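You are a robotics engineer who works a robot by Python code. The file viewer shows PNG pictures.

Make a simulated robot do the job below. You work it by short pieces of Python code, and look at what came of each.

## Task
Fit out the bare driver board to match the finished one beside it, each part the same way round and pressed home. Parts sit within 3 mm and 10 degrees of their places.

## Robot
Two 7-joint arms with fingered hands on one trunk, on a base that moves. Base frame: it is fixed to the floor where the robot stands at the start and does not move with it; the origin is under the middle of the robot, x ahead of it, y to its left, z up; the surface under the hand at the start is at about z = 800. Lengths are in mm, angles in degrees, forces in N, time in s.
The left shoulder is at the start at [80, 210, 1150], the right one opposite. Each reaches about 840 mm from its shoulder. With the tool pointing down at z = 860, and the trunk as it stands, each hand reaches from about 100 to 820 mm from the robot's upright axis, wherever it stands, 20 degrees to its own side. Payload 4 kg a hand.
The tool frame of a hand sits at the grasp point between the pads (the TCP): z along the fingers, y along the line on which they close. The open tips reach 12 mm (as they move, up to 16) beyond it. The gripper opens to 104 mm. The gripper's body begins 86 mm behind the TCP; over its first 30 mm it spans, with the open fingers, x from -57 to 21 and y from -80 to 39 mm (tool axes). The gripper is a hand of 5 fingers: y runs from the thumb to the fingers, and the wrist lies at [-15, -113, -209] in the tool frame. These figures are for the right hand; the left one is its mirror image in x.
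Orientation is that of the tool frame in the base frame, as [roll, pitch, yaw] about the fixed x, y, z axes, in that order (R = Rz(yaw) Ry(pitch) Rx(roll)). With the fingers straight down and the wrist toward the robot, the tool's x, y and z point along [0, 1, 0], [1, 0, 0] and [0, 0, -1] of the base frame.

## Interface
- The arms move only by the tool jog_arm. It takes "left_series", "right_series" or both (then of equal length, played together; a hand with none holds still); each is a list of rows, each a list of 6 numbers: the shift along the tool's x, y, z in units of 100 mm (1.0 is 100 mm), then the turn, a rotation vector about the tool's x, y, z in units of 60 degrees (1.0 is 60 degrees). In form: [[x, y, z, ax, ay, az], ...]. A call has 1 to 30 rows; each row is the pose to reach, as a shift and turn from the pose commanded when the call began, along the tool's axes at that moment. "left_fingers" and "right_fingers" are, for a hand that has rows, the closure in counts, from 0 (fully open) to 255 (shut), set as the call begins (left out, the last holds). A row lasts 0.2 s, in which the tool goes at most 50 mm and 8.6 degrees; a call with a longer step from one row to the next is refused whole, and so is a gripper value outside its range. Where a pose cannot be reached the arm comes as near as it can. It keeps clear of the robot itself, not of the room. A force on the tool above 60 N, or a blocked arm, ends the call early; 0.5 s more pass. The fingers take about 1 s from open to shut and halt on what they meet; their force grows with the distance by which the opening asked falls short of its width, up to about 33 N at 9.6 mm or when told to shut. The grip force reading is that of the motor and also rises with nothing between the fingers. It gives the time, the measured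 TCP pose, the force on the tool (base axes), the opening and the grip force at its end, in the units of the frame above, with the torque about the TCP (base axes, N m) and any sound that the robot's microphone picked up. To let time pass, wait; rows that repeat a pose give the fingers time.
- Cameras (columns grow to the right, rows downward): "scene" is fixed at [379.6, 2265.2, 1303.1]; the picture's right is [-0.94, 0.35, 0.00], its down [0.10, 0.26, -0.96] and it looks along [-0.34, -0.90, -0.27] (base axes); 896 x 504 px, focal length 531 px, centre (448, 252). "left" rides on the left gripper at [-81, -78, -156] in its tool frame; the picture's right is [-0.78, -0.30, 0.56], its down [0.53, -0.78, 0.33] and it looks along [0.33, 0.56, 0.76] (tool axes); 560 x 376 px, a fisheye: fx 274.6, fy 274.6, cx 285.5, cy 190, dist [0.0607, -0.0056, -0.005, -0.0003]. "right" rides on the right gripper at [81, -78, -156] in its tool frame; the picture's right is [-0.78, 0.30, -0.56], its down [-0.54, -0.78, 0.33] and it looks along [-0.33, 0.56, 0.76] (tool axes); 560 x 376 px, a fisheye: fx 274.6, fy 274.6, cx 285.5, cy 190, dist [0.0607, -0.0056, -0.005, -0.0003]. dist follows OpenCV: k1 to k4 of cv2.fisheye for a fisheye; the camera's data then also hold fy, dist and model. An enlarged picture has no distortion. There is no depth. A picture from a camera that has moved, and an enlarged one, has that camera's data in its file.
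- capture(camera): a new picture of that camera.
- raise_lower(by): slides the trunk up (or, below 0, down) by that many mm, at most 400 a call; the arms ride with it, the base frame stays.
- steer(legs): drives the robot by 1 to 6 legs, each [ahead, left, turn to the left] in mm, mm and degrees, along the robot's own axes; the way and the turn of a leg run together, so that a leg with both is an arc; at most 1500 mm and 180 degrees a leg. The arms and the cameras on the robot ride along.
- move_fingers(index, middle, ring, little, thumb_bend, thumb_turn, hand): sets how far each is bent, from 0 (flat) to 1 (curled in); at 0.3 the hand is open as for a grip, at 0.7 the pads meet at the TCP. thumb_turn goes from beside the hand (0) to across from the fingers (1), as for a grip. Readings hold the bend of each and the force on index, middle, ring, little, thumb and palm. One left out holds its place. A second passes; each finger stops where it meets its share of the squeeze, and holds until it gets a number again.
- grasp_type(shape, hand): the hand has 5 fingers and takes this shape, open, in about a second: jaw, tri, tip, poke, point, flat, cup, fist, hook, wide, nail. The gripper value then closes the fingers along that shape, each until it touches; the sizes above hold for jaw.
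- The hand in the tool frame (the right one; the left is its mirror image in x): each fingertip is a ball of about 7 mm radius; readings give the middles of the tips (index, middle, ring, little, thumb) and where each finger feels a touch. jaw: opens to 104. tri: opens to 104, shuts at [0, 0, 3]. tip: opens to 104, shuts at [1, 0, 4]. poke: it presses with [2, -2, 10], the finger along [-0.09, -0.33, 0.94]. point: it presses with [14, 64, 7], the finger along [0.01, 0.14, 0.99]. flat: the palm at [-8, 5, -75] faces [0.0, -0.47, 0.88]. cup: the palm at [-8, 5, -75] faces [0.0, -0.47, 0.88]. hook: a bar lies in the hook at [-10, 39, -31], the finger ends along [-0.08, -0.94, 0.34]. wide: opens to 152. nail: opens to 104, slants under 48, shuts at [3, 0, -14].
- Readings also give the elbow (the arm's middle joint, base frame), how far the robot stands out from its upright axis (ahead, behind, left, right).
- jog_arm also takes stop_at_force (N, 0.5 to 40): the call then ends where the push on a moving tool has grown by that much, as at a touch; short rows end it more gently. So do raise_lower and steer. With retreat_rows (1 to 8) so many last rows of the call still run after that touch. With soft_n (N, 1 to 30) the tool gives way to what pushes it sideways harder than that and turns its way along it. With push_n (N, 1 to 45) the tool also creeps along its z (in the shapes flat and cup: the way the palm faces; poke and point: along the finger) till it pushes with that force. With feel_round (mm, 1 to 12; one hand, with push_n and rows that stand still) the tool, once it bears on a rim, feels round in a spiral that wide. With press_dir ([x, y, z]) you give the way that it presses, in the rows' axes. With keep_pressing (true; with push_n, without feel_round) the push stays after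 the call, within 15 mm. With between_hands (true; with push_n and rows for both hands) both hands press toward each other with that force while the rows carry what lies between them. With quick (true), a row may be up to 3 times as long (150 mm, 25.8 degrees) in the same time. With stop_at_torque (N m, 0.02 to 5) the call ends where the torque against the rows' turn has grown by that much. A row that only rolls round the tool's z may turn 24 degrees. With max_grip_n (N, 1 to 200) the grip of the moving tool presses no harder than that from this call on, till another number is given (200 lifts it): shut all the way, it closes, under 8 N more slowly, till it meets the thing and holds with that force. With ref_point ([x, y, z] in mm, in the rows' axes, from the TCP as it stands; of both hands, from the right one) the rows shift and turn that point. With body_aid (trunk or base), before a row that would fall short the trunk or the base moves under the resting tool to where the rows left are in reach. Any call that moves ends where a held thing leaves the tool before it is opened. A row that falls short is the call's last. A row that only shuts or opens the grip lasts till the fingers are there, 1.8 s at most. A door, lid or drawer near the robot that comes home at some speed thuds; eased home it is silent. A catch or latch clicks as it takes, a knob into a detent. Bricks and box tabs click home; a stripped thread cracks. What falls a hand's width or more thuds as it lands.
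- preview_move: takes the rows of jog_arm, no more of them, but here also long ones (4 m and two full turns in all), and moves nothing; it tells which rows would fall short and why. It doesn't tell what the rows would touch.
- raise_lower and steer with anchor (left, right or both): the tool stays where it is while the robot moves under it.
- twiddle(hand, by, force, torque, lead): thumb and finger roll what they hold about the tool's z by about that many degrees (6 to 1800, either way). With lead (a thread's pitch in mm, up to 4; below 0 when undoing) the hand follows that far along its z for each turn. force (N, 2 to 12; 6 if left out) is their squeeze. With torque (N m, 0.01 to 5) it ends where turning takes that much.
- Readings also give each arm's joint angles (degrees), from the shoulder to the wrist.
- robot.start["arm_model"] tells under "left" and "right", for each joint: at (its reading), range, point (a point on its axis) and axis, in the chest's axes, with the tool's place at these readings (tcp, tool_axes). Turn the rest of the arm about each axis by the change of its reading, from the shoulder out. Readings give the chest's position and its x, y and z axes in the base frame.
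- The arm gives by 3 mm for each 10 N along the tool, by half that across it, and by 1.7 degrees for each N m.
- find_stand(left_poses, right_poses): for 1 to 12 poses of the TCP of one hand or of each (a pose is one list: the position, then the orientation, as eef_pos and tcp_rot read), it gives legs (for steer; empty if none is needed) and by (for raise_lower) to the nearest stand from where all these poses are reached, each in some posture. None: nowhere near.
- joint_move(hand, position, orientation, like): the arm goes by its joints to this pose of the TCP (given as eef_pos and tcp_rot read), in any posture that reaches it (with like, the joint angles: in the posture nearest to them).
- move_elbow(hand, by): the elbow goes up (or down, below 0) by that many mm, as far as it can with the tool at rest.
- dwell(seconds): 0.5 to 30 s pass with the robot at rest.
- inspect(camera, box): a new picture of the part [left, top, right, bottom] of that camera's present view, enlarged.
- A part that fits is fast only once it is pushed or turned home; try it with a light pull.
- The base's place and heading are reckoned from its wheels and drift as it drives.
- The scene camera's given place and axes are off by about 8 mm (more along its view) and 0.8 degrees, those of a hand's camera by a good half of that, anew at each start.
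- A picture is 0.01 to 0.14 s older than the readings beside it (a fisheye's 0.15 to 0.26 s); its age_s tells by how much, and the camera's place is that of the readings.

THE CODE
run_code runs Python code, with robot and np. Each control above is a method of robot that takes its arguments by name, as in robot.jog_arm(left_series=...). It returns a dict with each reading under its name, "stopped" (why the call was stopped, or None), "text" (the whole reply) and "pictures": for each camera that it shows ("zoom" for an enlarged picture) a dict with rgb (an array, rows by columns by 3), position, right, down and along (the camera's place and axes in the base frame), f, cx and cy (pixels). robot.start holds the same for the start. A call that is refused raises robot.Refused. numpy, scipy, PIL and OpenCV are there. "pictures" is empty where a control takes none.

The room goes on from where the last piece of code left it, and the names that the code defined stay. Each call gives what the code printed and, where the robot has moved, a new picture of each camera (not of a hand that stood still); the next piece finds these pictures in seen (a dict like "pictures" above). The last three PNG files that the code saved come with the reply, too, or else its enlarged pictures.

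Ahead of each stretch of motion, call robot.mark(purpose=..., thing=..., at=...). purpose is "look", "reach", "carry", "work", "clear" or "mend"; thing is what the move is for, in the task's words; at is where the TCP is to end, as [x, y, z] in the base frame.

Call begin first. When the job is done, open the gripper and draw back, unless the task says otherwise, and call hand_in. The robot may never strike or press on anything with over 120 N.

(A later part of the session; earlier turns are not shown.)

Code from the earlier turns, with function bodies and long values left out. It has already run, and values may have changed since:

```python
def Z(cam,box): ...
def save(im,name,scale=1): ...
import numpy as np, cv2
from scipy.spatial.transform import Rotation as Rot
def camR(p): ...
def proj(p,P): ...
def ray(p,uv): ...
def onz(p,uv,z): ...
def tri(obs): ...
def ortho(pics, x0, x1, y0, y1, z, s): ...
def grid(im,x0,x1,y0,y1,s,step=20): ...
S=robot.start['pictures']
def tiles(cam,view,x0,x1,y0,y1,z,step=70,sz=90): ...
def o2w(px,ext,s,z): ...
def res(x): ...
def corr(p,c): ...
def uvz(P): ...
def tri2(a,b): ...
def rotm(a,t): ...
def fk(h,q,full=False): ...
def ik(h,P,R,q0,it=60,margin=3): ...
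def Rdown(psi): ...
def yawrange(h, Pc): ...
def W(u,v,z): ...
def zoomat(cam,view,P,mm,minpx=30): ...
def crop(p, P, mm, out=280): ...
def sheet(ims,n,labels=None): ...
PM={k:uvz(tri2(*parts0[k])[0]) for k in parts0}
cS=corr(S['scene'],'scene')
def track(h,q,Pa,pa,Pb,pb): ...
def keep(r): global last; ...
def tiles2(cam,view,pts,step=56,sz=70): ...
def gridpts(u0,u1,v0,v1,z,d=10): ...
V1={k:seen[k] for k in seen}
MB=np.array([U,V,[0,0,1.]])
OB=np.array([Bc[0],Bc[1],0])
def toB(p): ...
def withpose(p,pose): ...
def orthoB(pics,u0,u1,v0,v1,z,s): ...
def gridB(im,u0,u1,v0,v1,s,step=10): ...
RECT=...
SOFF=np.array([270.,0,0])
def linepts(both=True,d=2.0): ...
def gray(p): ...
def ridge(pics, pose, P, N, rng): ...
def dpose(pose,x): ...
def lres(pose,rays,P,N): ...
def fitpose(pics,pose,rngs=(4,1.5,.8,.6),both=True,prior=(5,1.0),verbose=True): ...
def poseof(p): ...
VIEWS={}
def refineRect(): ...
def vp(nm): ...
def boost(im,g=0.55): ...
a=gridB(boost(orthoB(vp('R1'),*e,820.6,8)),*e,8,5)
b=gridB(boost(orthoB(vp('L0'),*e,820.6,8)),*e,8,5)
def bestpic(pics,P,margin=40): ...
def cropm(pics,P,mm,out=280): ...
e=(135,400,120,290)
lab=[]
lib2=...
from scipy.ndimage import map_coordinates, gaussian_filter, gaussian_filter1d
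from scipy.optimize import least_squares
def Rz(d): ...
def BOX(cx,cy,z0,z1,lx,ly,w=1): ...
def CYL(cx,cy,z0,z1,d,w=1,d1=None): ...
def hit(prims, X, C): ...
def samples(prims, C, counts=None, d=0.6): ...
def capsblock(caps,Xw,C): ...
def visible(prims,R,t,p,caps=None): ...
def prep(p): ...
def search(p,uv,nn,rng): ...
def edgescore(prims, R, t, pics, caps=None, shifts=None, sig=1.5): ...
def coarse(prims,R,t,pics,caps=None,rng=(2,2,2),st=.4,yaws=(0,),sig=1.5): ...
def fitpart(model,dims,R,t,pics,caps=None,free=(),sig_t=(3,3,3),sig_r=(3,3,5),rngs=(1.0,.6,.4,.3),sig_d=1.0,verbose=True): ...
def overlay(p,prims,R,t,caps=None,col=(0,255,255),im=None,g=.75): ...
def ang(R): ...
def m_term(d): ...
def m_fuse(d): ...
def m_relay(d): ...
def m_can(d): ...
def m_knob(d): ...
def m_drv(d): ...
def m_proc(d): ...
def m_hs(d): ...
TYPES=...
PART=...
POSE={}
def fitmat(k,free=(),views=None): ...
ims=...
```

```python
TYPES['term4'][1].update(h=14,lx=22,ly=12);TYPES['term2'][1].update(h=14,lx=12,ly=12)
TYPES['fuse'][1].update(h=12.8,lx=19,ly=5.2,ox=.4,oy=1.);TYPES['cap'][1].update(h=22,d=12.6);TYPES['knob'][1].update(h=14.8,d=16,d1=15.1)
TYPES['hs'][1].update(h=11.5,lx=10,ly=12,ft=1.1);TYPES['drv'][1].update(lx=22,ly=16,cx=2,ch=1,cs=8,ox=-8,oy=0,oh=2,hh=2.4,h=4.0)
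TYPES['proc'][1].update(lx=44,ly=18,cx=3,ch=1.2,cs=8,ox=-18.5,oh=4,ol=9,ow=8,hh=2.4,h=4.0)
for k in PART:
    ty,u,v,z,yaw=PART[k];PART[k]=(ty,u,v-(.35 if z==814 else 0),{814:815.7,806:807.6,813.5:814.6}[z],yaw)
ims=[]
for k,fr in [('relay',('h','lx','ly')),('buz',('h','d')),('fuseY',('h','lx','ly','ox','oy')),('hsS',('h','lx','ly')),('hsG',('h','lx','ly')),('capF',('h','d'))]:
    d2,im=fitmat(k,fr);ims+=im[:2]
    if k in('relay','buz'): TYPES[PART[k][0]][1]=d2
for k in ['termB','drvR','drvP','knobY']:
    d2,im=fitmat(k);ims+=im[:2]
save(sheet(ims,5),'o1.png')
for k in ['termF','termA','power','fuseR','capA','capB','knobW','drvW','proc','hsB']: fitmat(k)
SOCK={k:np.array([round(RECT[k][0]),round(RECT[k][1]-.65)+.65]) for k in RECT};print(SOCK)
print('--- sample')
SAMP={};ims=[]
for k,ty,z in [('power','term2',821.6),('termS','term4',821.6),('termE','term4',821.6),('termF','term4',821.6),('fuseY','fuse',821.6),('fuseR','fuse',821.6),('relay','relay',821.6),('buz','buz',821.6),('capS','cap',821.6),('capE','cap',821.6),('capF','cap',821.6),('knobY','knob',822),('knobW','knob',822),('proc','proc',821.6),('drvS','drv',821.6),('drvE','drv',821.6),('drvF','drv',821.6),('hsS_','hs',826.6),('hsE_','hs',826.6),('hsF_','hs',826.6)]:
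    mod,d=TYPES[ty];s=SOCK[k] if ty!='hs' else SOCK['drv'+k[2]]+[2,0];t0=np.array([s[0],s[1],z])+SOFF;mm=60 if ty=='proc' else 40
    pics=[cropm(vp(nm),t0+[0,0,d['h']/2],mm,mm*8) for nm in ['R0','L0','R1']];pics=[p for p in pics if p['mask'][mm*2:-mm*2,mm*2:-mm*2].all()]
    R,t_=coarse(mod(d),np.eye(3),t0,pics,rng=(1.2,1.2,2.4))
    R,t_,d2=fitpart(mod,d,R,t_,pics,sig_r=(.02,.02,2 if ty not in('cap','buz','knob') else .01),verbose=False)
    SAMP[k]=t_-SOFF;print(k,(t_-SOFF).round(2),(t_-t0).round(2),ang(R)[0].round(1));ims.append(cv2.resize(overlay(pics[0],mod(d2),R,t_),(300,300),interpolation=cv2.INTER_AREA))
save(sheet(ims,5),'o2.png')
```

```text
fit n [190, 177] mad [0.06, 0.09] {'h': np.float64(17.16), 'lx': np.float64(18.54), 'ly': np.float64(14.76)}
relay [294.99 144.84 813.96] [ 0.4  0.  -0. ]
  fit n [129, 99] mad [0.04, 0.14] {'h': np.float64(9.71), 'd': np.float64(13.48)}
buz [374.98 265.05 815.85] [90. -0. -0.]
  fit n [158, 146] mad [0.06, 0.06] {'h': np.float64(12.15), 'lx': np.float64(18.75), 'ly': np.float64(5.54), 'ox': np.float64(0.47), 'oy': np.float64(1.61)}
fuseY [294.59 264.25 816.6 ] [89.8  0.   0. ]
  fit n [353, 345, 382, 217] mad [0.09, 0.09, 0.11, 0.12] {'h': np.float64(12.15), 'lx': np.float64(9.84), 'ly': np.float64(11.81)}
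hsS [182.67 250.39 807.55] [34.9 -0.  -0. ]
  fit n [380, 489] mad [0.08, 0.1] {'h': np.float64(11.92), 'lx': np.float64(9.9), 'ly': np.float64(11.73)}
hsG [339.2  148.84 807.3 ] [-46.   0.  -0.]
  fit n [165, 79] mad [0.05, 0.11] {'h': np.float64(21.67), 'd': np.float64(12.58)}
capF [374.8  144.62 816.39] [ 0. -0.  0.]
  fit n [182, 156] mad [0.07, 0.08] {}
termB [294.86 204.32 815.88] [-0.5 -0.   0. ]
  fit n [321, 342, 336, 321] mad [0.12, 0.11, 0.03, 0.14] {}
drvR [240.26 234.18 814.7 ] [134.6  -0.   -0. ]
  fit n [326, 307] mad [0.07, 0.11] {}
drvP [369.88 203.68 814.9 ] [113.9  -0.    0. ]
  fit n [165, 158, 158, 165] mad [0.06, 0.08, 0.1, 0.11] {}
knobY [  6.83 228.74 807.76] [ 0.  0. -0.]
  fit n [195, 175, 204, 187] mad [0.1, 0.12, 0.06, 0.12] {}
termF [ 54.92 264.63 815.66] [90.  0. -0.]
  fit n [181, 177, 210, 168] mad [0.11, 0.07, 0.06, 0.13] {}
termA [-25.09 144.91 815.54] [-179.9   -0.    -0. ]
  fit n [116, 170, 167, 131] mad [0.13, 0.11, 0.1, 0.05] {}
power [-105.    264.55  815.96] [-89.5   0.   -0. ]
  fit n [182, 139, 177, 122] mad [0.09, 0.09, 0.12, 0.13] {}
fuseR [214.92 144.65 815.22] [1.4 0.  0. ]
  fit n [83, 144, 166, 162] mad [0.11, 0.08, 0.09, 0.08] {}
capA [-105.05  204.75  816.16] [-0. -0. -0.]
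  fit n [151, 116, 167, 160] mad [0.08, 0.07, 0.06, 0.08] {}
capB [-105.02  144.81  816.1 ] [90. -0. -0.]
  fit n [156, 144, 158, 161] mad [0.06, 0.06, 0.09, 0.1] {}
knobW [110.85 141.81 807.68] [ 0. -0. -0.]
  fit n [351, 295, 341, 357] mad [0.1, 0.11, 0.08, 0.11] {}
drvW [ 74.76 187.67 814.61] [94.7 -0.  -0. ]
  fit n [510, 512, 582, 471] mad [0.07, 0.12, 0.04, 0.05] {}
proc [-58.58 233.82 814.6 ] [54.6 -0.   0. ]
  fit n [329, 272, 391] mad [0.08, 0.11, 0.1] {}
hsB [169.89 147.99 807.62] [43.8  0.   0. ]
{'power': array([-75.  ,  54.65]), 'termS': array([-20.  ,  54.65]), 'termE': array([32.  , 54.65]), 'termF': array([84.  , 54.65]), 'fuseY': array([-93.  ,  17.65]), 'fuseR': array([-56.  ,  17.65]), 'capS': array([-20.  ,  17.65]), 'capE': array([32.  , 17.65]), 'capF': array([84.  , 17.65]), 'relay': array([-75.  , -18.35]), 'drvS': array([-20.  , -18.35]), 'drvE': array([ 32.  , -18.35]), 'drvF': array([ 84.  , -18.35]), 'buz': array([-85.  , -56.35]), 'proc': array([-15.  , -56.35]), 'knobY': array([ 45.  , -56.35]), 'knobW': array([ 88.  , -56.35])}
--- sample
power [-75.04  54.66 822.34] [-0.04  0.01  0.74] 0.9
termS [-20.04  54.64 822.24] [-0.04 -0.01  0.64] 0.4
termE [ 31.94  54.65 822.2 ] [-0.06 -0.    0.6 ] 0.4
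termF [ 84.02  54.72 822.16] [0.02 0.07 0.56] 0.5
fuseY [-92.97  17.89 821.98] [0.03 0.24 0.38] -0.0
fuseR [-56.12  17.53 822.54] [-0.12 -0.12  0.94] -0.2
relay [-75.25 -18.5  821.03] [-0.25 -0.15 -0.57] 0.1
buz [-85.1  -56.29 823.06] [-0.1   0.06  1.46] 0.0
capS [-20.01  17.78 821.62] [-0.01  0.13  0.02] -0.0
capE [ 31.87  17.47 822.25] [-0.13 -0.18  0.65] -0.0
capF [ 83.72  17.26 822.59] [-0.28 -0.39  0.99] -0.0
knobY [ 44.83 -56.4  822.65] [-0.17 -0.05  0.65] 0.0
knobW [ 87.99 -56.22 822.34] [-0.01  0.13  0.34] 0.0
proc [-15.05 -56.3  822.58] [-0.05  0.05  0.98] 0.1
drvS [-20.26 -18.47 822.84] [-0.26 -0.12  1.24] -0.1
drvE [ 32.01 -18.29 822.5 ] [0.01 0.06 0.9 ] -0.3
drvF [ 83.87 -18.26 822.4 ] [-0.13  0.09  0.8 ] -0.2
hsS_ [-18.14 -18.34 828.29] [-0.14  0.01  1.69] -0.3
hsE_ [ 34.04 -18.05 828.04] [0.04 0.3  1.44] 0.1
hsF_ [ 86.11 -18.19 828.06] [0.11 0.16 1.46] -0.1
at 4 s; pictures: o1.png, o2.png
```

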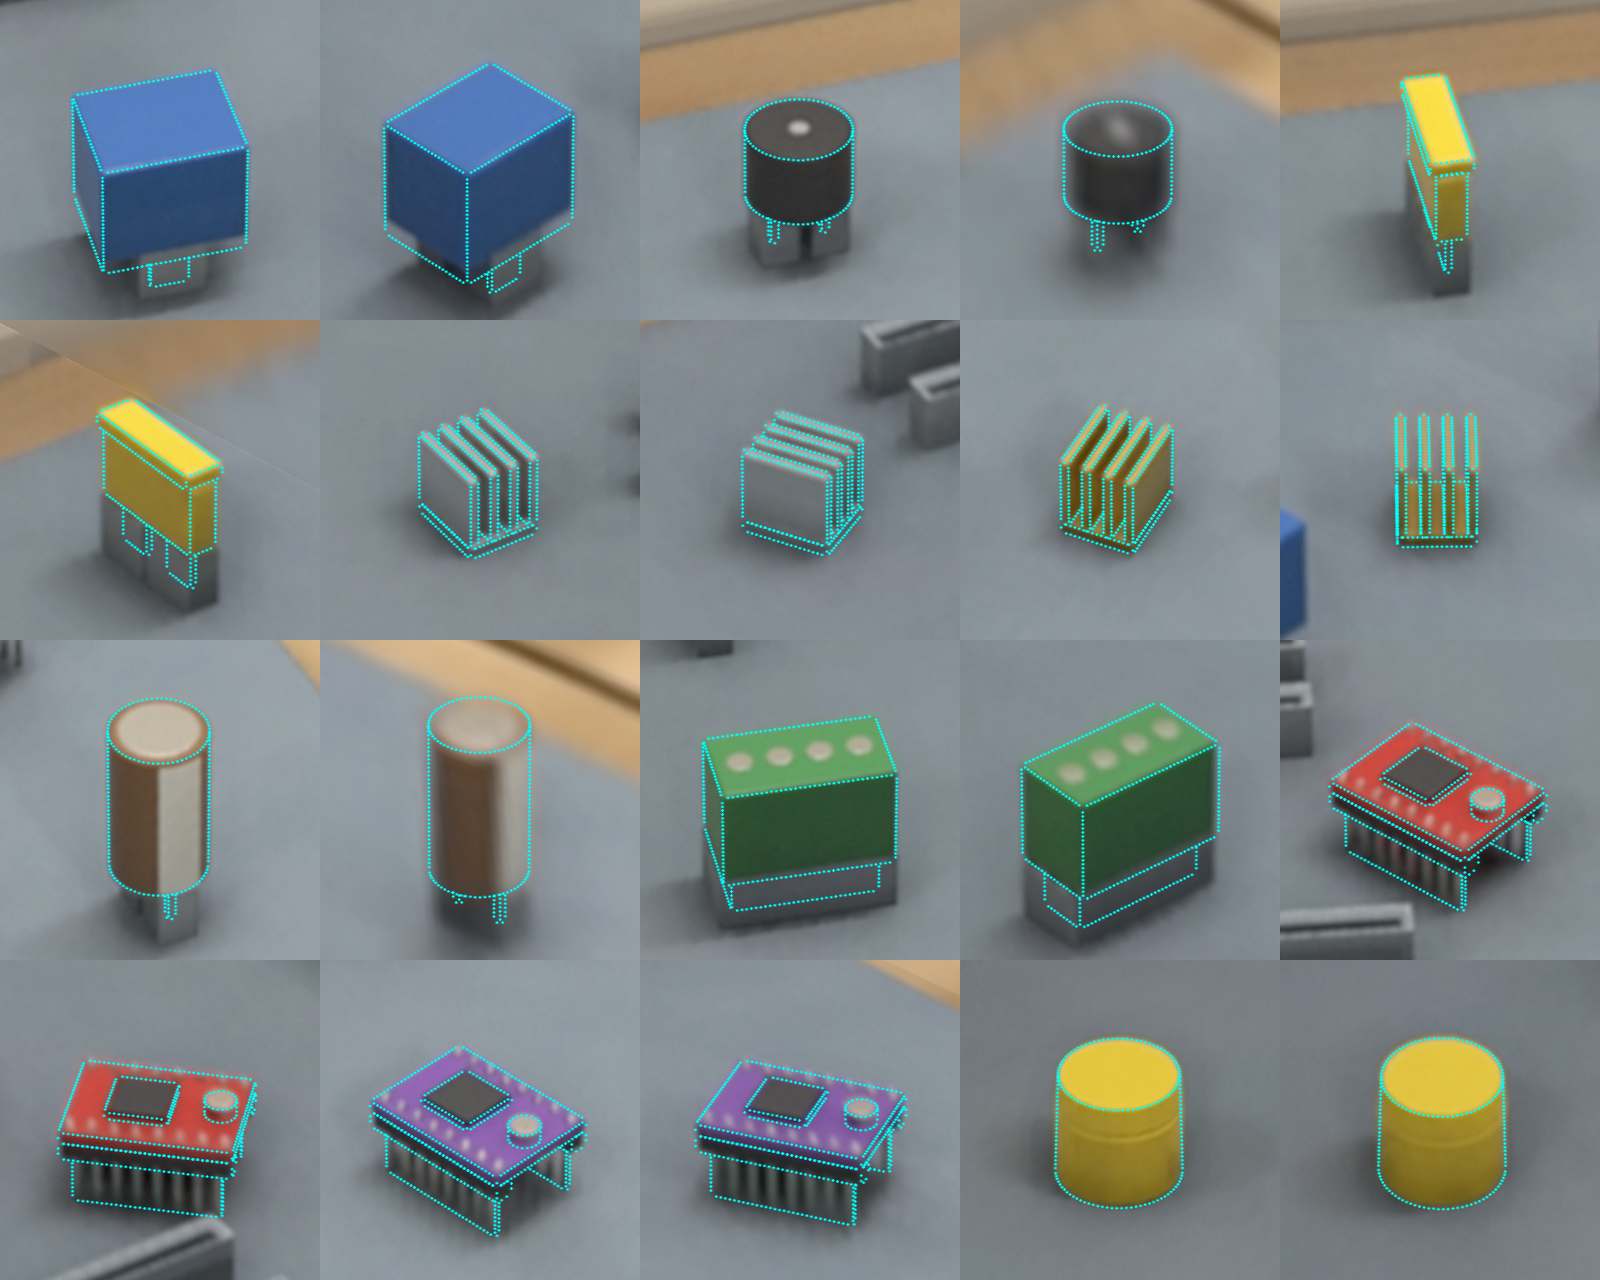

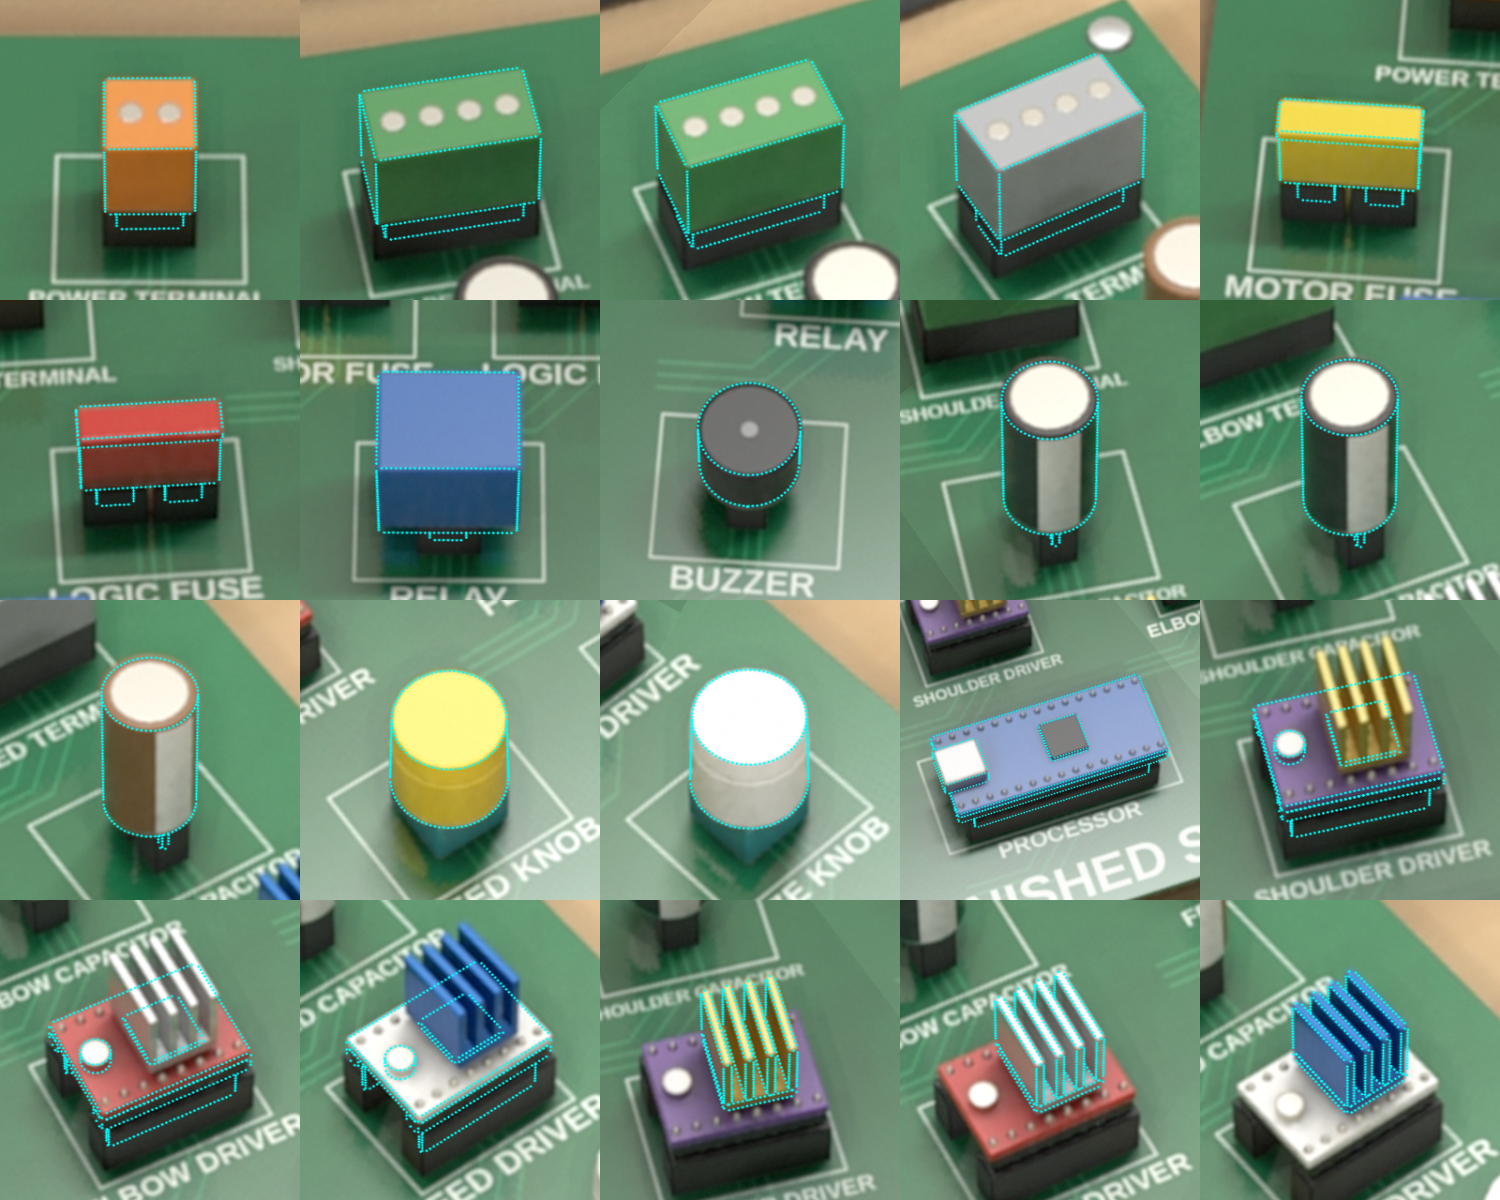

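```python
TYPES['relay'][1].update(h=15.2,lx=18.8,ly=15);TYPES['buz'][1].update(h=9.5,d=13.5);TYPES['fuse'][1].update(h=12.3,lx=18.9,ly=5.3,ox=.5,oy=1.2);TYPES['hs'][1].update(h=11.9,lx=10,ly=11.9);TYPES['knob'][1].update(h=14.9)
TYPES['term4'][1].update(h=13.8);TYPES['term2'][1].update(h=13.8)
for k in ['relay','buz','fuseY','fuseR','hsB','hsS','hsG']: fitmat(k)
def tcpR(r,h='right'): return Rot.from_euler('xyz',r[h+'_tcp_rot'],degrees=True).as_matrix()
def tcpP(r,h='right'): return np.array(r[h+'_eef_pos'],float)
def tipsW(r,h='right'): return np.array(r[h+'_fingertips'])@tcpR(r,h).T+tcpP(r,h)
TIPV=[]
def tipzoom(view,r):
    T=tipsW(r);a=zoomat('right',view,T[0],50);b=zoomat('right',view,T[4],40);TIPV.append((dict(r),a,b));return a,b
a0,b0=tipzoom(V1['right'],last)
robot.mark(purpose='reach',thing='processor',at=list(W(-58.6,233.8,850).round(0)))
r=keep(robot.grasp_type(shape='tip',hand='right'));print(r['text'])
v=robot.capture(camera='right')['pictures']['right']
a1,b1=tipzoom(v,last)
def drawtips(p,r,h='right'):
    im=boost(p['rgb'],.7).copy()
    for T in tipsW(r,h):
        uv=proj(p,T);d=T-p['position'];d/=np.linalg.norm(d);e1=np.cross(d,[0,0,1]);e1/=np.linalg.norm(e1);e2=np.cross(d,e1)
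        for a in np.arange(0,6.28,.15):
            q=proj(p,T+7*(np.cos(a)*e1+np.sin(a)*e2));cv2.circle(im,(int(q[0]),int(q[1])),1,(0,255,255),-1)
    return im
save(sheet([drawtips(a0,TIPV[0][0]),drawtips(b0,TIPV[0][0]),drawtips(a1,last),drawtips(b1,last)],2),'o1.png')
save(zoomat('scene',cS,tcpP(last)+[-40,0,70],300),'o2.png')
```

```text
fit n [228, 184] mad [0.07, 0.11] {}
relay [295.02 144.95 815.75] [-0.3 -0.  -0. ]
  fit n [128, 95] mad [0.06, 0.14] {}
buz [374.99 265.02 816.02] [90. -0. -0.]
  fit n [162, 157] mad [0.09, 0.12] {}
fuseY [294.64 264.21 816.54] [89.3 -0.   0. ]
  fit n [184, 150, 174, 114] mad [0.06, 0.08, 0.11, 0.14] {}
fuseR [214.95 144.67 815.74] [0.9 0.  0. ]
  fit n [386, 275, 404] mad [0.13, 0.12, 0.1] {}
hsB [169.8  147.93 807.79] [44.  0.  0.]
  fit n [367, 344, 385, 276] mad [0.1, 0.13, 0.11, 0.17] {}
hsS [182.71 250.4  807.66] [34.7  0.   0. ]
  fit n [381, 495] mad [0.09, 0.09] {}
hsG [339.22 148.87 807.32] [-46.   0.  -0.]
time: 4.5
left_eef_pos: [593.2, 527.5, 1121.5]
left_tcp_rot: [-179.9, 0.1, 99.7]
left_force: [0.2, -0.8, 0.0]
left_wrist_torque: [-0.04, 0.0, -0.02]
left_gripper_width: 104.0
left_gripper_force: 0.1
left_shape: jaw
left_bend: [0.3, 0.3, 0.3, 0.3, 0.3, 0.97]
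left_finger forces: [0.0, 0.1, 0.0, 0.0, 0.0, 0.1]
left_fingertips: [[-6.0, 57.6, 3.4], [11.4, 59.4, 4.1], [28.5, 59.3, -0.1], [42.7, 56.6, -18.6], [0.2, -59.2, 2.1]]
left_joint angles: [63.6, 71.9, -34.9, 113.8, 66.5, -115.3, 24.1]
left_elbow: [350.5, 627.4, 1079.6]
right_eef_pos: [752.1, 114.5, 1058.7]
right_tcp_rot: [-179.9, 0.1, 99.7]
right_force: [0.8, -0.1, -0.7]
right_wrist_torque: [-0.02, 0.01, 0.02]
right_gripper_width: 103.3
right_gripper_force: 0.0
right_shape: tip
right_bend: [0.31, 0.92, 0.93, 0.93, 0.3, 0.97]
right_finger forces: [0.0, 0.0, 0.0, 0.1, 0.1, 0.0]
right_fingertips: [[0.9, 57.8, 3.0], [-9.1, -3.3, -45.4], [-25.0, -6.3, -51.9], [-36.2, -9.1, -55.6], [0.3, -58.5, 1.8]]
right_joint angles: [-33.1, 53.8, 21.4, 105.5, -28.7, -115.5, -7.9]
right_elbow: [516.4, 103.9, 996.5]
trunk travel left (down, up): [-564.0, 276.0]
robot x, y, heading: [237.0, 132.9, 9.5]
stands out: [573.0, 270.0, 541.0, 298.0]
chest position: [238.9, 136.1, 1188.6]
chest axes: [[0.9857, 0.1684, -0.0023], [-0.1684, 0.9857, -0.0012], [0.002, 0.0016, 1.0]]
at 4 s; pictures: scene, o1.png, o2.png
```

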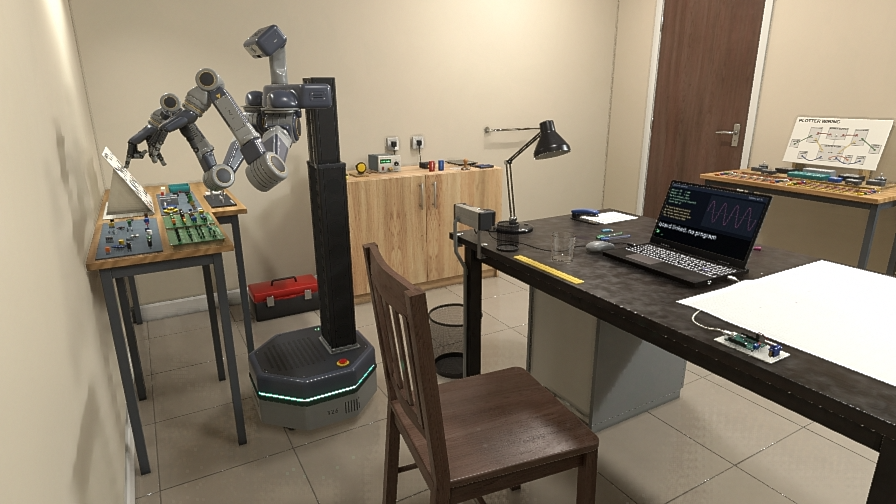

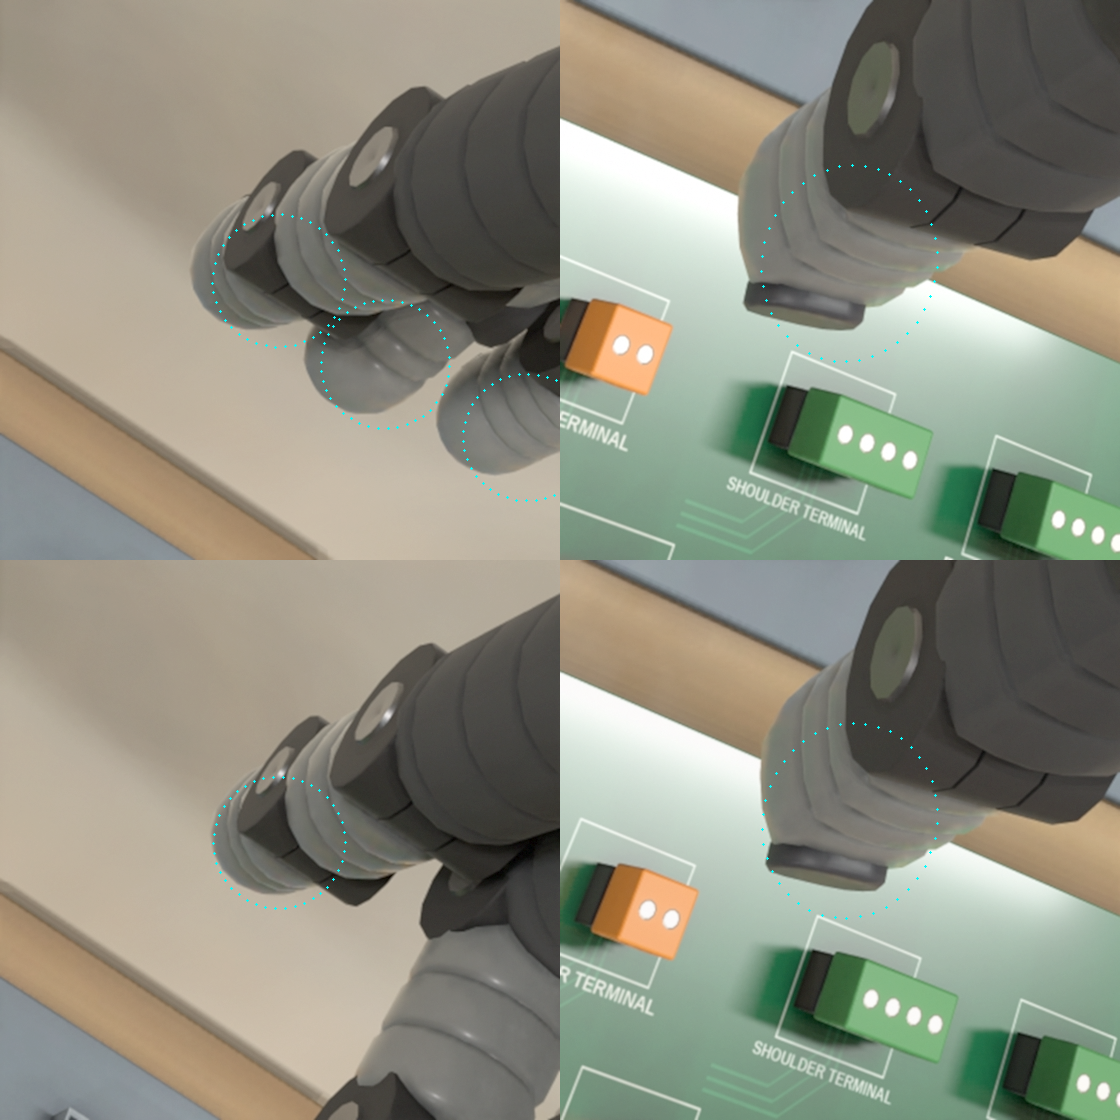

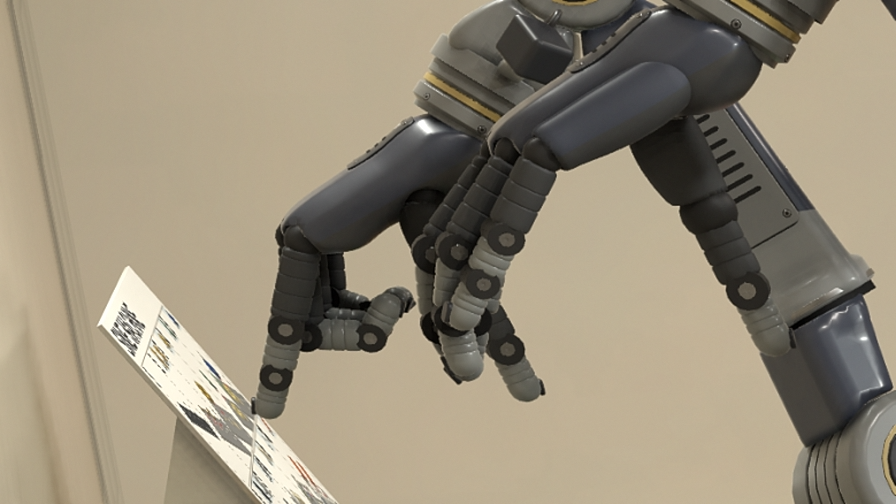

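```python
lib3=r'''
def pose_of(r,h): return tcpP(r,h),tcpR(r,h)
def T2B(P,R=None,T=None):
    T=T or CAL['T'];Pb=T[1]@np.asarray(P,float)+T[0]
    return Pb if R is None else (Pb,T[1]@R)
def B2T(P,R=None):
    T=CAL['T'];Pw=T[1].T@(np.asarray(P,float)-T[0])
    return Pw if R is None else (Pw,T[1].T@R)
def RB(psi):
    # tool pointing down in board axes; psi: heading of thumb->finger, from +v, ccw
    y=np.array([-np.sin(np.radians(psi)),np.cos(np.radians(psi)),0]);z=np.array([0,0,-1.]);return np.stack([np.cross(y,z),y,z],1)
def psiof(R): return np.degrees(np.arctan2(-R[0,1],R[1,1]))
def now(h='right'): return T2B(*pose_of(last,h))
def campred(p,h):
    dp,dr=CAL[h];Rc=camR(p);P=p['position']+Rc.T@dp;Rt=Rot.from_rotvec(dr).as_matrix()@Rc
    return (T2B(P),Rt@CAL['T'][1].T)
def mkT(x): 
    R=Rot.from_euler('xyz',x[3:6]).as_matrix()@MB;return (x[:3]-R@OB,R)
def calib(verbose=True,use=None):
    O=[o for o in CALOBS if use is None or use(o)]
    def un(x): return dict(T=mkT(x[:6]),right=(x[6:9],x[9:12]),left=(x[12:15],x[15:18]),T0=mkT(np.r_[x[18:20],x[2],x[3:5],x[20]]))
    def f(x,raw=False):
        C=un(x);r=[]
        for o in O:
            dp,dr=C[o['h']];T=C['T0'] if o.get('old') else C['T'];P0,Rc=o['rep']
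            P=T[1]@(P0+Rc.T@dp)+T[0];R=Rot.from_rotvec(dr).as_matrix()@Rc@T[1].T
            # compare at the grasp point, 190 mm ahead of the camera
            g=np.array([0,34,189.]);e=(o['pose'][0]+o['pose'][1].T@g)-(P+R.T@g);a=np.degrees(Rot.from_matrix(o['pose'][1].T@R).as_rotvec())
            r.append(np.r_[e,a] if raw else np.r_[e/.5,a/.15]*o.get('w',1))
        if raw: return r
        for o in TIPOBS:
            dp,dr=C[o['h']];P0,Rc=o['rep'];c=Rot.from_rotvec(dr).as_matrix()@(Rc@(o['P']-P0)-dp);r.append((c-o['d']*(c@o['d']))/o['s'])
        for o in PTOBS: r.append((C['T'][1]@o['P']+C['T'][0]-o['B'])/o['s'])
        r+=[x[6:9]/[4,4,8],np.degrees(x[9:12])/.5,x[12:15]/[4,4,8],np.degrees(x[15:18])/.5,[(x[2]-1.6)/2],np.degrees(x[3:5])/.1]
        return np.concatenate(r)
    s=least_squares(f,CAL.get('x',np.zeros(21)),x_scale='jac',loss='soft_l1');CAL.update(un(s.x));CAL['x']=x=s.x
    if verbose:
        print('T',x[:3].round(2),np.degrees(x[3:6]).round(3),'R',x[6:9].round(2),np.degrees(x[9:12]).round(2),'L',x[12:15].round(2),np.degrees(x[15:18]).round(2))
        for o,e in list(zip(O,f(x,True)))[-verbose if verbose>1 else 0:]: print('  ',o['name'],e.round(2))
def dense(way,rad=15):
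    # way: list of (P,R); rounded polyline, rotation blended along its length
    Ps=[np.asarray(w[0],float) for w in way];pts=[Ps[0]];par=[0.]
    for i in range(1,len(Ps)):
        if i==len(Ps)-1: a=b=Ps[i];ta=tb=i
        else:
            l0=np.linalg.norm(Ps[i]-Ps[i-1])+1e-9;l1=np.linalg.norm(Ps[i+1]-Ps[i])+1e-9;r_=way[i][2] if len(way[i])>2 else rad
            f0=min(r_/l0,.5);f1=min(r_*2/l1,.5) if l1>l0 else min(r_/l1,.5)
            if l0>l1: f0=min(r_*2/l0,.5)
            a=Ps[i]+(Ps[i-1]-Ps[i])*f0;b=Ps[i]+(Ps[i+1]-Ps[i])*f1;ta=i-f0;tb=i+f1
        p0,t0=pts[-1],par[-1]
        for s in np.linspace(0,1,60)[1:]: pts.append(p0+(a-p0)*s);par.append(t0+(ta-t0)*s)
        if i<len(Ps)-1:
            for s in np.linspace(0,1,30)[1:]: pts.append((1-s)**2*a+2*s*(1-s)*Ps[i]+s*s*b);par.append((1-s)**2*ta+2*s*(1-s)*i+s*s*tb)
    Rs=[]
    for t_ in par:
        i=min(int(t_),len(way)-2);d=Rot.from_matrix(way[i+1][1]@way[i][1].T).as_rotvec();Rs.append(Rot.from_rotvec(d*(t_-i)).as_matrix()@way[i][1])
    return np.array(pts),np.array(Rs)
def timed(way,vmax=42,wmax=8.2,v0=.3,v1=.2,acc=.3,n=None,rad=15):
    P,R=dense(way,rad);dl=np.linalg.norm(np.diff(P,axis=0),axis=1)/vmax
    da=np.degrees(Rot.from_matrix(R[1:]@R[:-1].transpose(0,2,1)).magnitude())/wmax
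    ds=np.maximum(np.maximum(dl,da),1e-9);s=np.r_[0,np.cumsum(ds)];sm=(s[1:]+s[:-1])/2
    v=np.minimum(1,np.minimum(np.sqrt((v0*.5)**2+2*acc*sm),np.sqrt((v1*.5)**2+2*acc*(s[-1]-sm))));t=np.r_[0,np.cumsum(ds/v)]
    n=max(n or 1,int(np.ceil(t[-1])));out=[]
    for tt in np.linspace(0,t[-1],n+1)[1:]:
        i=min(np.searchsorted(t,tt,'right')-1,len(t)-2);k=(tt-t[i])/(t[i+1]-t[i])
        out.append((P[i]+(P[i+1]-P[i])*k,Rot.from_rotvec(Rot.from_matrix(R[i+1]@R[i].T).as_rotvec()*k).as_matrix()@R[i]))
    return out
def torows(poses,start):
    P0,R0=start;return [[float(a) for a in np.r_[R0.T@(P-P0)/100,np.degrees(Rot.from_matrix(R0.T@R).as_rotvec())/60].round(5)] for P,R in poses]
def status(h='right'):
    P,R=now(h);F=CAL['T'][1]@np.array(last[h+'_force']);T=np.array(last[h+'_fingertips'])
    print('t %.1f'%last['time'],h,'uvz',P.round(2),'psi %.1f'%psiof(R),'lean',np.degrees(np.arcsin(R[:2,2])).round(2),'F',F.round(1),'w',last[h+'_gripper_width'],'grip',last[h+'_gripper_force'],'tips',T[0],T[4],'ff',last[h+'_finger forces'],'q',np.round(last[h+'_joint angles']).astype(int),'elbow',T2B(last[h+'_elbow']).round(0))
    extra=[l for l in last['text'].split('\n') if not any(l.startswith(k) for k in ('time','left_','right_','trunk','robot x','stands','chest'))]
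    if last['stopped'] or extra: print('   !!',last['stopped'],extra)
def jog(poses,fingers=None,**kw):
    rows=torows(poses,now());a=dict(right_series=rows,**kw)
    if fingers is not None: a['right_fingers']=int(fingers)
    r=keep(robot.jog_arm(**a));status();return r
def mark(purpose,thing,Pb): robot.mark(purpose=purpose,thing=thing,at=[float(a) for a in B2T(Pb).round(0)])
'''
open('lib3.py','w').write(lib3);exec(lib3)
CAL={};TIPOBS=[];PTOBS=[]
CALOBS=[dict(name=nm,h=v['cam'],rep=poseof(v['pics'][0]),pose=v['pose'],old=nm[1]=='0',w=.5) for nm,v in VIEWS.items()]
TIPOBS.append(dict(h='right',rep=poseof(a1),P=tipsW(last)[0],d=camR(a1)@ray(a1,np.array([278,270])),s=1.0))
TIPOBS.append(dict(h='right',rep=poseof(b1),P=tipsW(last)[4],d=camR(b1)@ray(b1,np.array([288,228])),s=1.5))
calib();status();status('left')
Rl=RB(-55);Pl=np.array([-345,0,1010])-Rl@[-81,-78,-156];print(Pl)
cl=dict(S['left']);Rc0=camR(S['left'])@tcpR(robot.start,'left');cl=withpose(cl,(Pl+Rl@[-81,-78,-156],Rc0@Rl.T))
print(proj(cl,np.array([[-105,65,822],[100,65,822],[100,-70,822],[-105,-70,822],[-105,265,822],[375,265,822],[375,145,822],[-25,145,822]])).round(0))
wayL=[now('left'),(Pl,Rl)];wayR=[now(),(np.array([-25,144.7,870]),RB(90))]
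pr=timed(wayR);pl=timed(wayL,n=len(pr));print(len(pr),len(pl))
print(robot.preview_move(left_series=torows(pl,now('left')),right_series=torows(pr,now()))['text'])
```

```text
T [ 1.91 -7.57  3.32] [ 0.038  0.058 -0.434] R [ 1.17  1.15 -5.46] [0.03 0.29 0.11] L [-2.94 -7.18 13.5 ] [0.16 0.42 0.05]
   R0 [ 0.06 -0.07 -0.31 -0.09 -0.01  0.02]
   L0 [-0.06  0.07 -1.21 -0.04 -0.03  0.04]
   R1 [-0.04 -0.22  0.66  0.05  0.1   0.07]
   L1 [ 0.04  0.22  1.58 -0.01  0.12  0.08]
t 4.5 right uvz [ 116.33  116.81 1061.99] psi -0.7 lean [ 0.04 -0.06] F [ 0.2  0.8 -0.7] w 103.3 grip 0.0 tips [ 0.9 57.8  3. ] [  0.3 -58.5   1.8] ff [0.0, 0.0, 0.0, 0.1, 0.1, 0.0] q [ -33   54   21  106  -29 -116   -8] elbow [  84. -117. 1000.]
t 4.5 left uvz [-318.44   34.68 1125.18] psi -0.7 lean [ 0.04 -0.06] F [ 0.8  0.1 -0. ] w 104.0 grip 0.1 tips [-6.  57.6  3.4] [  0.2 -59.2   2.1] ff [0.0, 0.1, 0.0, 0.0, 0.0, 0.1] q [  64   72  -35  114   66 -115   24] elbow [-460. -186. 1083.]
[-327.56583189  111.09027762  854.        ]
[[384.  30.]
 [382. -52.]
 [470. -72.]
 [517.  10.]
 [243.  72.]
 [301. -68.]
 [346. -87.]
 [326.   7.]]
14 14
every row is in reach
left fingertips at the last pose, as now bent (base frame): [[703.0, 503.0, 848.0], [715.0, 515.0, 846.0], [728.0, 526.0, 850.0], [736.0, 539.0, 869.0], [624.0, 590.0, 849.0]]
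right fingertips at the last pose, as now bent (base frame): [[743.0, 315.0, 864.0], [763.0, 256.0, 913.0], [780.0, 255.0, 919.0], [792.0, 255.0, 923.0], [764.0, 200.0, 865.0]]
at 4 s; pictures: scene
```

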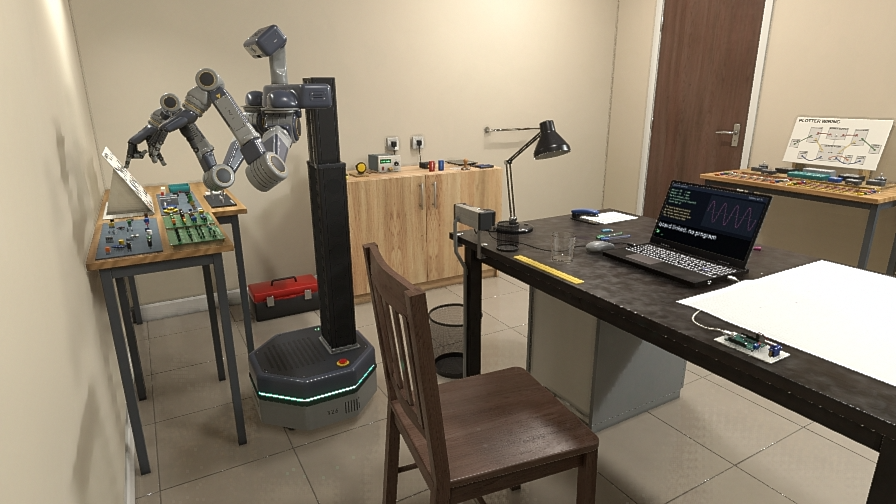

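```python
chk=np.array([[-105,65,822],[100,65,822],[100,-70,822],[-105,-70,822],[-105,265,822],[375,265,822],[375,145,822],[-25,145,822]])
hp=np.array([[-24,74,11],[58,74,11],[-24,74,-60],[58,74,-60],[0,-68,11],[-24,39,-100],[15,-113,-209]])
for cpos in [(-360,-30,1020)]:
  for psi in (-20,-30,-40,-50):
    for al in (15,25,35):
        Rl=Rot.from_euler('y',-al,degrees=True).as_matrix()@RB(psi);Pl=np.array(cpos)-Rl@[-81,-78,-156]
        cl=withpose(S['left'],(np.array(cpos,float),Rc0@Rl.T));print(psi,al,Pl.round(0),proj(cl,chk).round(0).astype(int).tolist(),(hp@Rl.T+Pl)[:,0].max().round(0))
```

```text
-20 15 [-367.   71.  857.] [[488, 80], [540, 17], [621, 55], [602, 143], [357, 36], [486, -43], [534, -32], [459, 31]] -318.0
-20 25 [-339.   71.  858.] [[468, 127], [525, 70], [602, 111], [575, 194], [346, 71], [480, 8], [525, 22], [445, 77]] -291.0
-20 35 [-311.   71.  864.] [[444, 170], [504, 120], [576, 163], [544, 242], [332, 105], [468, 57], [510, 74], [426, 120]] -266.0
-30 15 [-350.   78.  861.] [[454, 81], [495, 12], [580, 33], [575, 121], [322, 57], [437, -38], [484, -35], [419, 38]] -291.0
-30 25 [-322.   78.  865.] [[441, 129], [488, 65], [569, 91], [556, 176], [316, 93], [437, 13], [482, 19], [412, 85]] -265.0
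-30 35 [-296.   78.  874.] [[424, 175], [476, 117], [553, 146], [534, 228], [306, 128], [432, 62], [475, 72], [400, 129]] -242.0
-40 15 [-331.   82.  866.] [[421, 87], [452, 14], [537, 20], [544, 106], [291, 82], [390, -25], [435, -30], [382, 51]] -265.0
-40 25 [-305.   82.  874.] [[416, 136], [452, 67], [534, 77], [535, 161], [289, 118], [396, 24], [440, 23], [381, 97]] -240.0
-40 35 [-280.   82.  885.] [[406, 183], [447, 118], [526, 133], [522, 216], [283, 153], [397, 72], [440, 75], [375, 142]] -220.0
-50 15 [-312.   82.  871.] [[391, 98], [410, 23], [493, 15], [512, 96], [263, 111], [346, -6], [389, -17], [348, 68]] -240.0
-50 25 [-287.   82.  882.] [[392, 146], [418, 74], [498, 71], [512, 152], [266, 146], [358, 41], [401, 34], [353, 113]] -217.0
-50 35 [-264.   82.  897.] [[389, 194], [420, 124], [499, 126], [508, 206], [264, 182], [366, 87], [407, 84], [353, 158]] -199.0
at 4 s; pictures: none, as the robot has not moved
```

```python
Rl=Rot.from_euler('y',-25,degrees=True).as_matrix()@RB(-45);Pl=np.array([-370,-30,1020])-Rl@[-81,-78,-156]
Ph=np.array([-25,144.7,858]);wayL=[now('left'),(Pl,Rl)];wayR=[now(),(Ph,RB(90))]
pr=timed(wayR);pl=timed(wayL,n=len(pr))
pv=robot.preview_move(left_series=torows(pl,now('left')),right_series=torows(pr,now()))['text'];print(pv)
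if pv.startswith('every row'):
    mark('reach','green terminal for the elbow terminal socket',Ph)
    r=keep(robot.jog_arm(left_series=torows(pl,now('left')),right_series=torows(pr,now()),right_fingers=170));print(r['text']);status();status('left')
```

```text
every row is in reach
left fingertips at the last pose, as now bent (base frame): [[685.0, 487.0, 891.0], [696.0, 499.0, 885.0], [706.0, 513.0, 884.0], [711.0, 534.0, 896.0], [594.0, 551.0, 855.0]]
right fingertips at the last pose, as now bent (base frame): [[743.0, 315.0, 852.0], [763.0, 256.0, 901.0], [779.0, 255.0, 907.0], [792.0, 255.0, 911.0], [764.0, 200.0, 853.0]]
time: 8.4
left_eef_pos: [641.3, 522.0, 874.8]
left_tcp_rot: [161.8, 17.7, 52.7]
left_force: [-0.5, 0.5, -0.7]
left_wrist_torque: [0.01, -0.04, -0.02]
left_gripper_width: 104.0
left_gripper_force: 0.1
left_shape: jaw
left_bend: [0.3, 0.3, 0.3, 0.3, 0.3, 0.97]
left_finger forces: [0.1, 0.0, 0.1, 0.0, 0.0, 0.0]
left_fingertips: [[-6.0, 57.6, 3.4], [11.4, 59.4, 4.1], [28.5, 59.3, -0.1], [42.7, 56.6, -18.6], [0.2, -59.2, 2.1]]
left_joint angles: [73.3, 39.1, -52.4, 77.4, 86.4, -88.3, -53.6]
left_elbow: [285.3, 535.1, 948.4]
right_eef_pos: [753.9, 256.9, 853.8]
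right_tcp_rot: [-179.9, -0.1, -169.9]
right_force: [0.0, -0.6, 0.1]
right_wrist_torque: [-0.01, -0.04, -0.02]
right_gripper_width: 36.8
right_gripper_force: 0.0
right_shape: tip
right_bend: [0.57, 0.93, 0.95, 0.96, 0.55, 1.0]
right_finger forces: [0.0, 0.0, 0.0, 0.1, 0.0, 0.0]
right_fingertips: [[0.2, 24.1, 4.5], [-8.9, -2.8, -46.5], [-25.3, -7.0, -54.8], [-35.9, -7.8, -61.0], [0.6, -25.3, 2.7]]
right_joint angles: [-27.1, 46.8, 22.7, 60.8, 20.2, -98.0, -76.1]
right_elbow: [510.2, 73.0, 970.3]
left joints allow a turn about the tool's z of: [120.0, -210.0]
right joints allow a turn about the tool's z of: [190.0, -50.0]
trunk travel left (down, up): [-564.0, 276.0]
robot x, y, heading: [237.0, 132.8, 9.5]
stands out: [593.0, 270.0, 542.0, 295.0]
chest position: [239.1, 136.3, 1188.3]
chest axes: [[0.9857, 0.1684, -0.0025], [-0.1684, 0.9857, -0.0013], [0.0023, 0.0017, 1.0]]
t 8.4 right uvz [-23.63 144.32 857.25] psi 89.7 lean [ 0.04 -0.06] F [ 0.6 -0.1  0.1] w 36.8 grip 0.0 tips [ 0.2 24.1  4.5] [  0.6 -25.3   2.7] ff [0.0, 0.0, 0.0, 0.1, 0.0, 0.0] q [-27  47  23  61  20 -98 -76] elbow [ 114. -129.  973.]
   !! None ["left joints allow a turn about the tool's z of: [120.0, -210.0]", "right joints allow a turn about the tool's z of: [190.0, -50.0]"]
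t 8.4 left uvz [-304.63   81.18  878.49] psi -42.0 lean [25.12 -0.14] F [-0.6 -0.4 -0.7] w 104.0 grip 0.1 tips [-6.  57.6  3.4] [  0.2 -59.2   2.1] ff [0.1, 0.0, 0.1, 0.0, 0.0, 0.0] q [ 73  39 -52  77  86 -88 -54] elbow [-381. -267.  952.]
   !! None ["left joints allow a turn about the tool's z of: [120.0, -210.0]", "right joints allow a turn about the tool's z of: [190.0, -50.0]"]
at 8 s; pictures: scene, right, left
```

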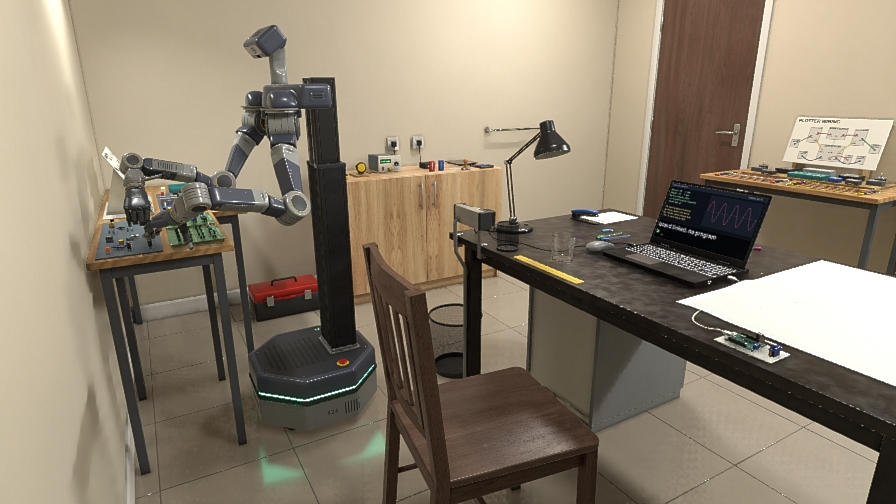

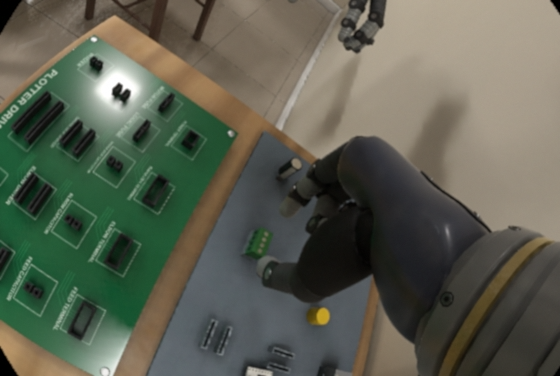

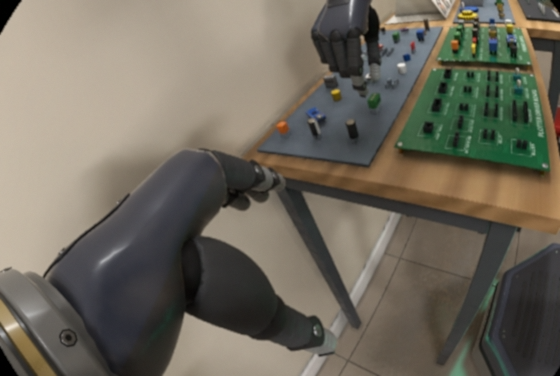

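```python
def blind(h,uv):
    # pixels hidden by the hand's own body
    x=uv[...,0] if h=='right' else 560-uv[...,0];y=uv[...,1]
    return ((x>335)&(y>135)&(y<330))|((x>415)&(y>200))
def locate(h,view=None,nmax=5,sz=None,name=None,add=True,rngs=(5,2,.8,.6),extra=()):
    view=view or robot.capture(camera=h)['pictures'][h];p0=campred(view,h);vb=withpose(view,p0)
    P,N,I=linepts(True,4);uv=proj(vb,P);d=np.linalg.norm(P-p0[0],axis=1)
    ok=(uv[:,0]>4)&(uv[:,0]<556)&(uv[:,1]>4)&(uv[:,1]<372)&~blind(h,uv)&(np.hypot(uv[:,0]-285,uv[:,1]-190)<275)
    w=ok*np.clip(300/d,0,1.2)**2;sz=sz or (84 if h=='left' else 100);pics=list(extra)
    cand=[(l,t) for l in range(0,560-sz+1,10) for t in range(0,376-sz+1,8)]
    M=np.array([(uv[:,0]>l+4)&(uv[:,0]<l+sz-4)&(uv[:,1]>t+4)&(uv[:,1]<t+sz-4) for l,t in cand]);cw=np.array([1/(1+(np.hypot(l+sz/2-285,t+sz/2-190)/240)**4) for l,t in cand])
    for i in range(nmax):
        s=(M@w)*cw;j=s.argmax()
        if s[j]<3: break
        l,t=cand[j];pics.append(Z(h,[l,t,l+sz,t+sz]));w=w*~M[j]
    pose,dd=fitpose(pics,p0,rngs=rngs) if pics else (p0,None)
    if dd is not None and add: CALOBS.append(dict(name=name or '%s%.1f'%(h[0],last['time']),h=h,rep=poseof(view),pose=pose,w=1,q=last[h+'_joint angles']))
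    return withpose(view,pose),[withpose(p,pose) for p in pics]
def look(vb,h,P,mm,out=None):
    z=withpose(zoomat(h,vb,P,mm*1.15),poseof(vb));return cropm([z],P,mm,out or int(mm*10))
vR,pR=locate('right',seen['right'],rngs=(7,3,1.2,.6));vL,pL=locate('left',seen['left'],rngs=(7,3,1.2,.6))
calib();status()
def tipsB(h='right'):
    P,R=now(h);return np.array(last[h+'_fingertips'])@R.T+P
def drawball(p,T,im,r=7,col=(255,255,0)):
    d=T-p['position'];d/=np.linalg.norm(d);e1=np.cross(d,[0,0,1]);e1/=np.linalg.norm(e1);e2=np.cross(d,e1)
    for a in np.arange(0,6.28,.12):
        q=proj(p,T+r*(np.cos(a)*e1+np.sin(a)*e2));cv2.circle(im,(int(q[0]),int(q[1])),1,col,-1)
    return im
ims=[]
for vb,h in ((vR,'right'),(vL,'left')):
    p=look(vb,h,now()[0]-[0,0,12],90,800);mod,d=TYPES['term4'];im=overlay(p,mod(d),*POSE['termA'])
    for T in tipsB()[[0,4]]: drawball(p,T,im)
    ims.append(im)
save(np.hstack(ims),'o1.png');tipviews=[look(vb,h,now()[0]-[0,0,12],90,800) for vb,h in ()]
```

```text
n 512 mad 0.013 dpos [-2.42  3.74 -0.32] drot [-0.095 -0.159  0.236]
n 828 mad 0.014 dpos [-4.37 -0.06 -1.48] drot [-0.102 -0.089  0.101]
T [-0.53 -5.86  2.84] [ 0.027  0.025 -0.84 ] R [ 2.7   2.42 -5.06] [-0.23  0.57  0.53] L [ 0.07 -5.26 10.52] [0.36 0.66 0.42]
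   R0 [-0.11 -0.22  0.06 -0.   -0.05  0.03]
   L0 [ 0.11  0.22 -0.81 -0.13 -0.02  0.13]
   R1 [ 1.07 -1.58  1.19  0.15  0.07 -0.08]
   L1 [ 1.24  0.48  2.1  -0.09  0.11  0.01]
   r8.4 [-0.23  0.05 -0.05 -0.02 -0.04  0.08]
   l8.4 [-0.18  0.05 -0.17  0.03 -0.03  0.04]
t 8.4 right uvz [-25.48 146.39 856.72] psi 89.3 lean [ 0.07 -0.07] F [ 0.6 -0.1  0.1] w 36.8 grip 0.0 tips [ 0.2 24.1  4.5] [  0.6 -25.3   2.7] ff [0.0, 0.0, 0.0, 0.1, 0.0, 0.0] q [-27  47  23  61  20 -98 -76] elbow [ 110. -127.  973.]
   !! None ["left joints allow a turn about the tool's z of: [120.0, -210.0]", "right joints allow a turn about the tool's z of: [190.0, -50.0]"]
at 8 s; pictures: o1.png
```

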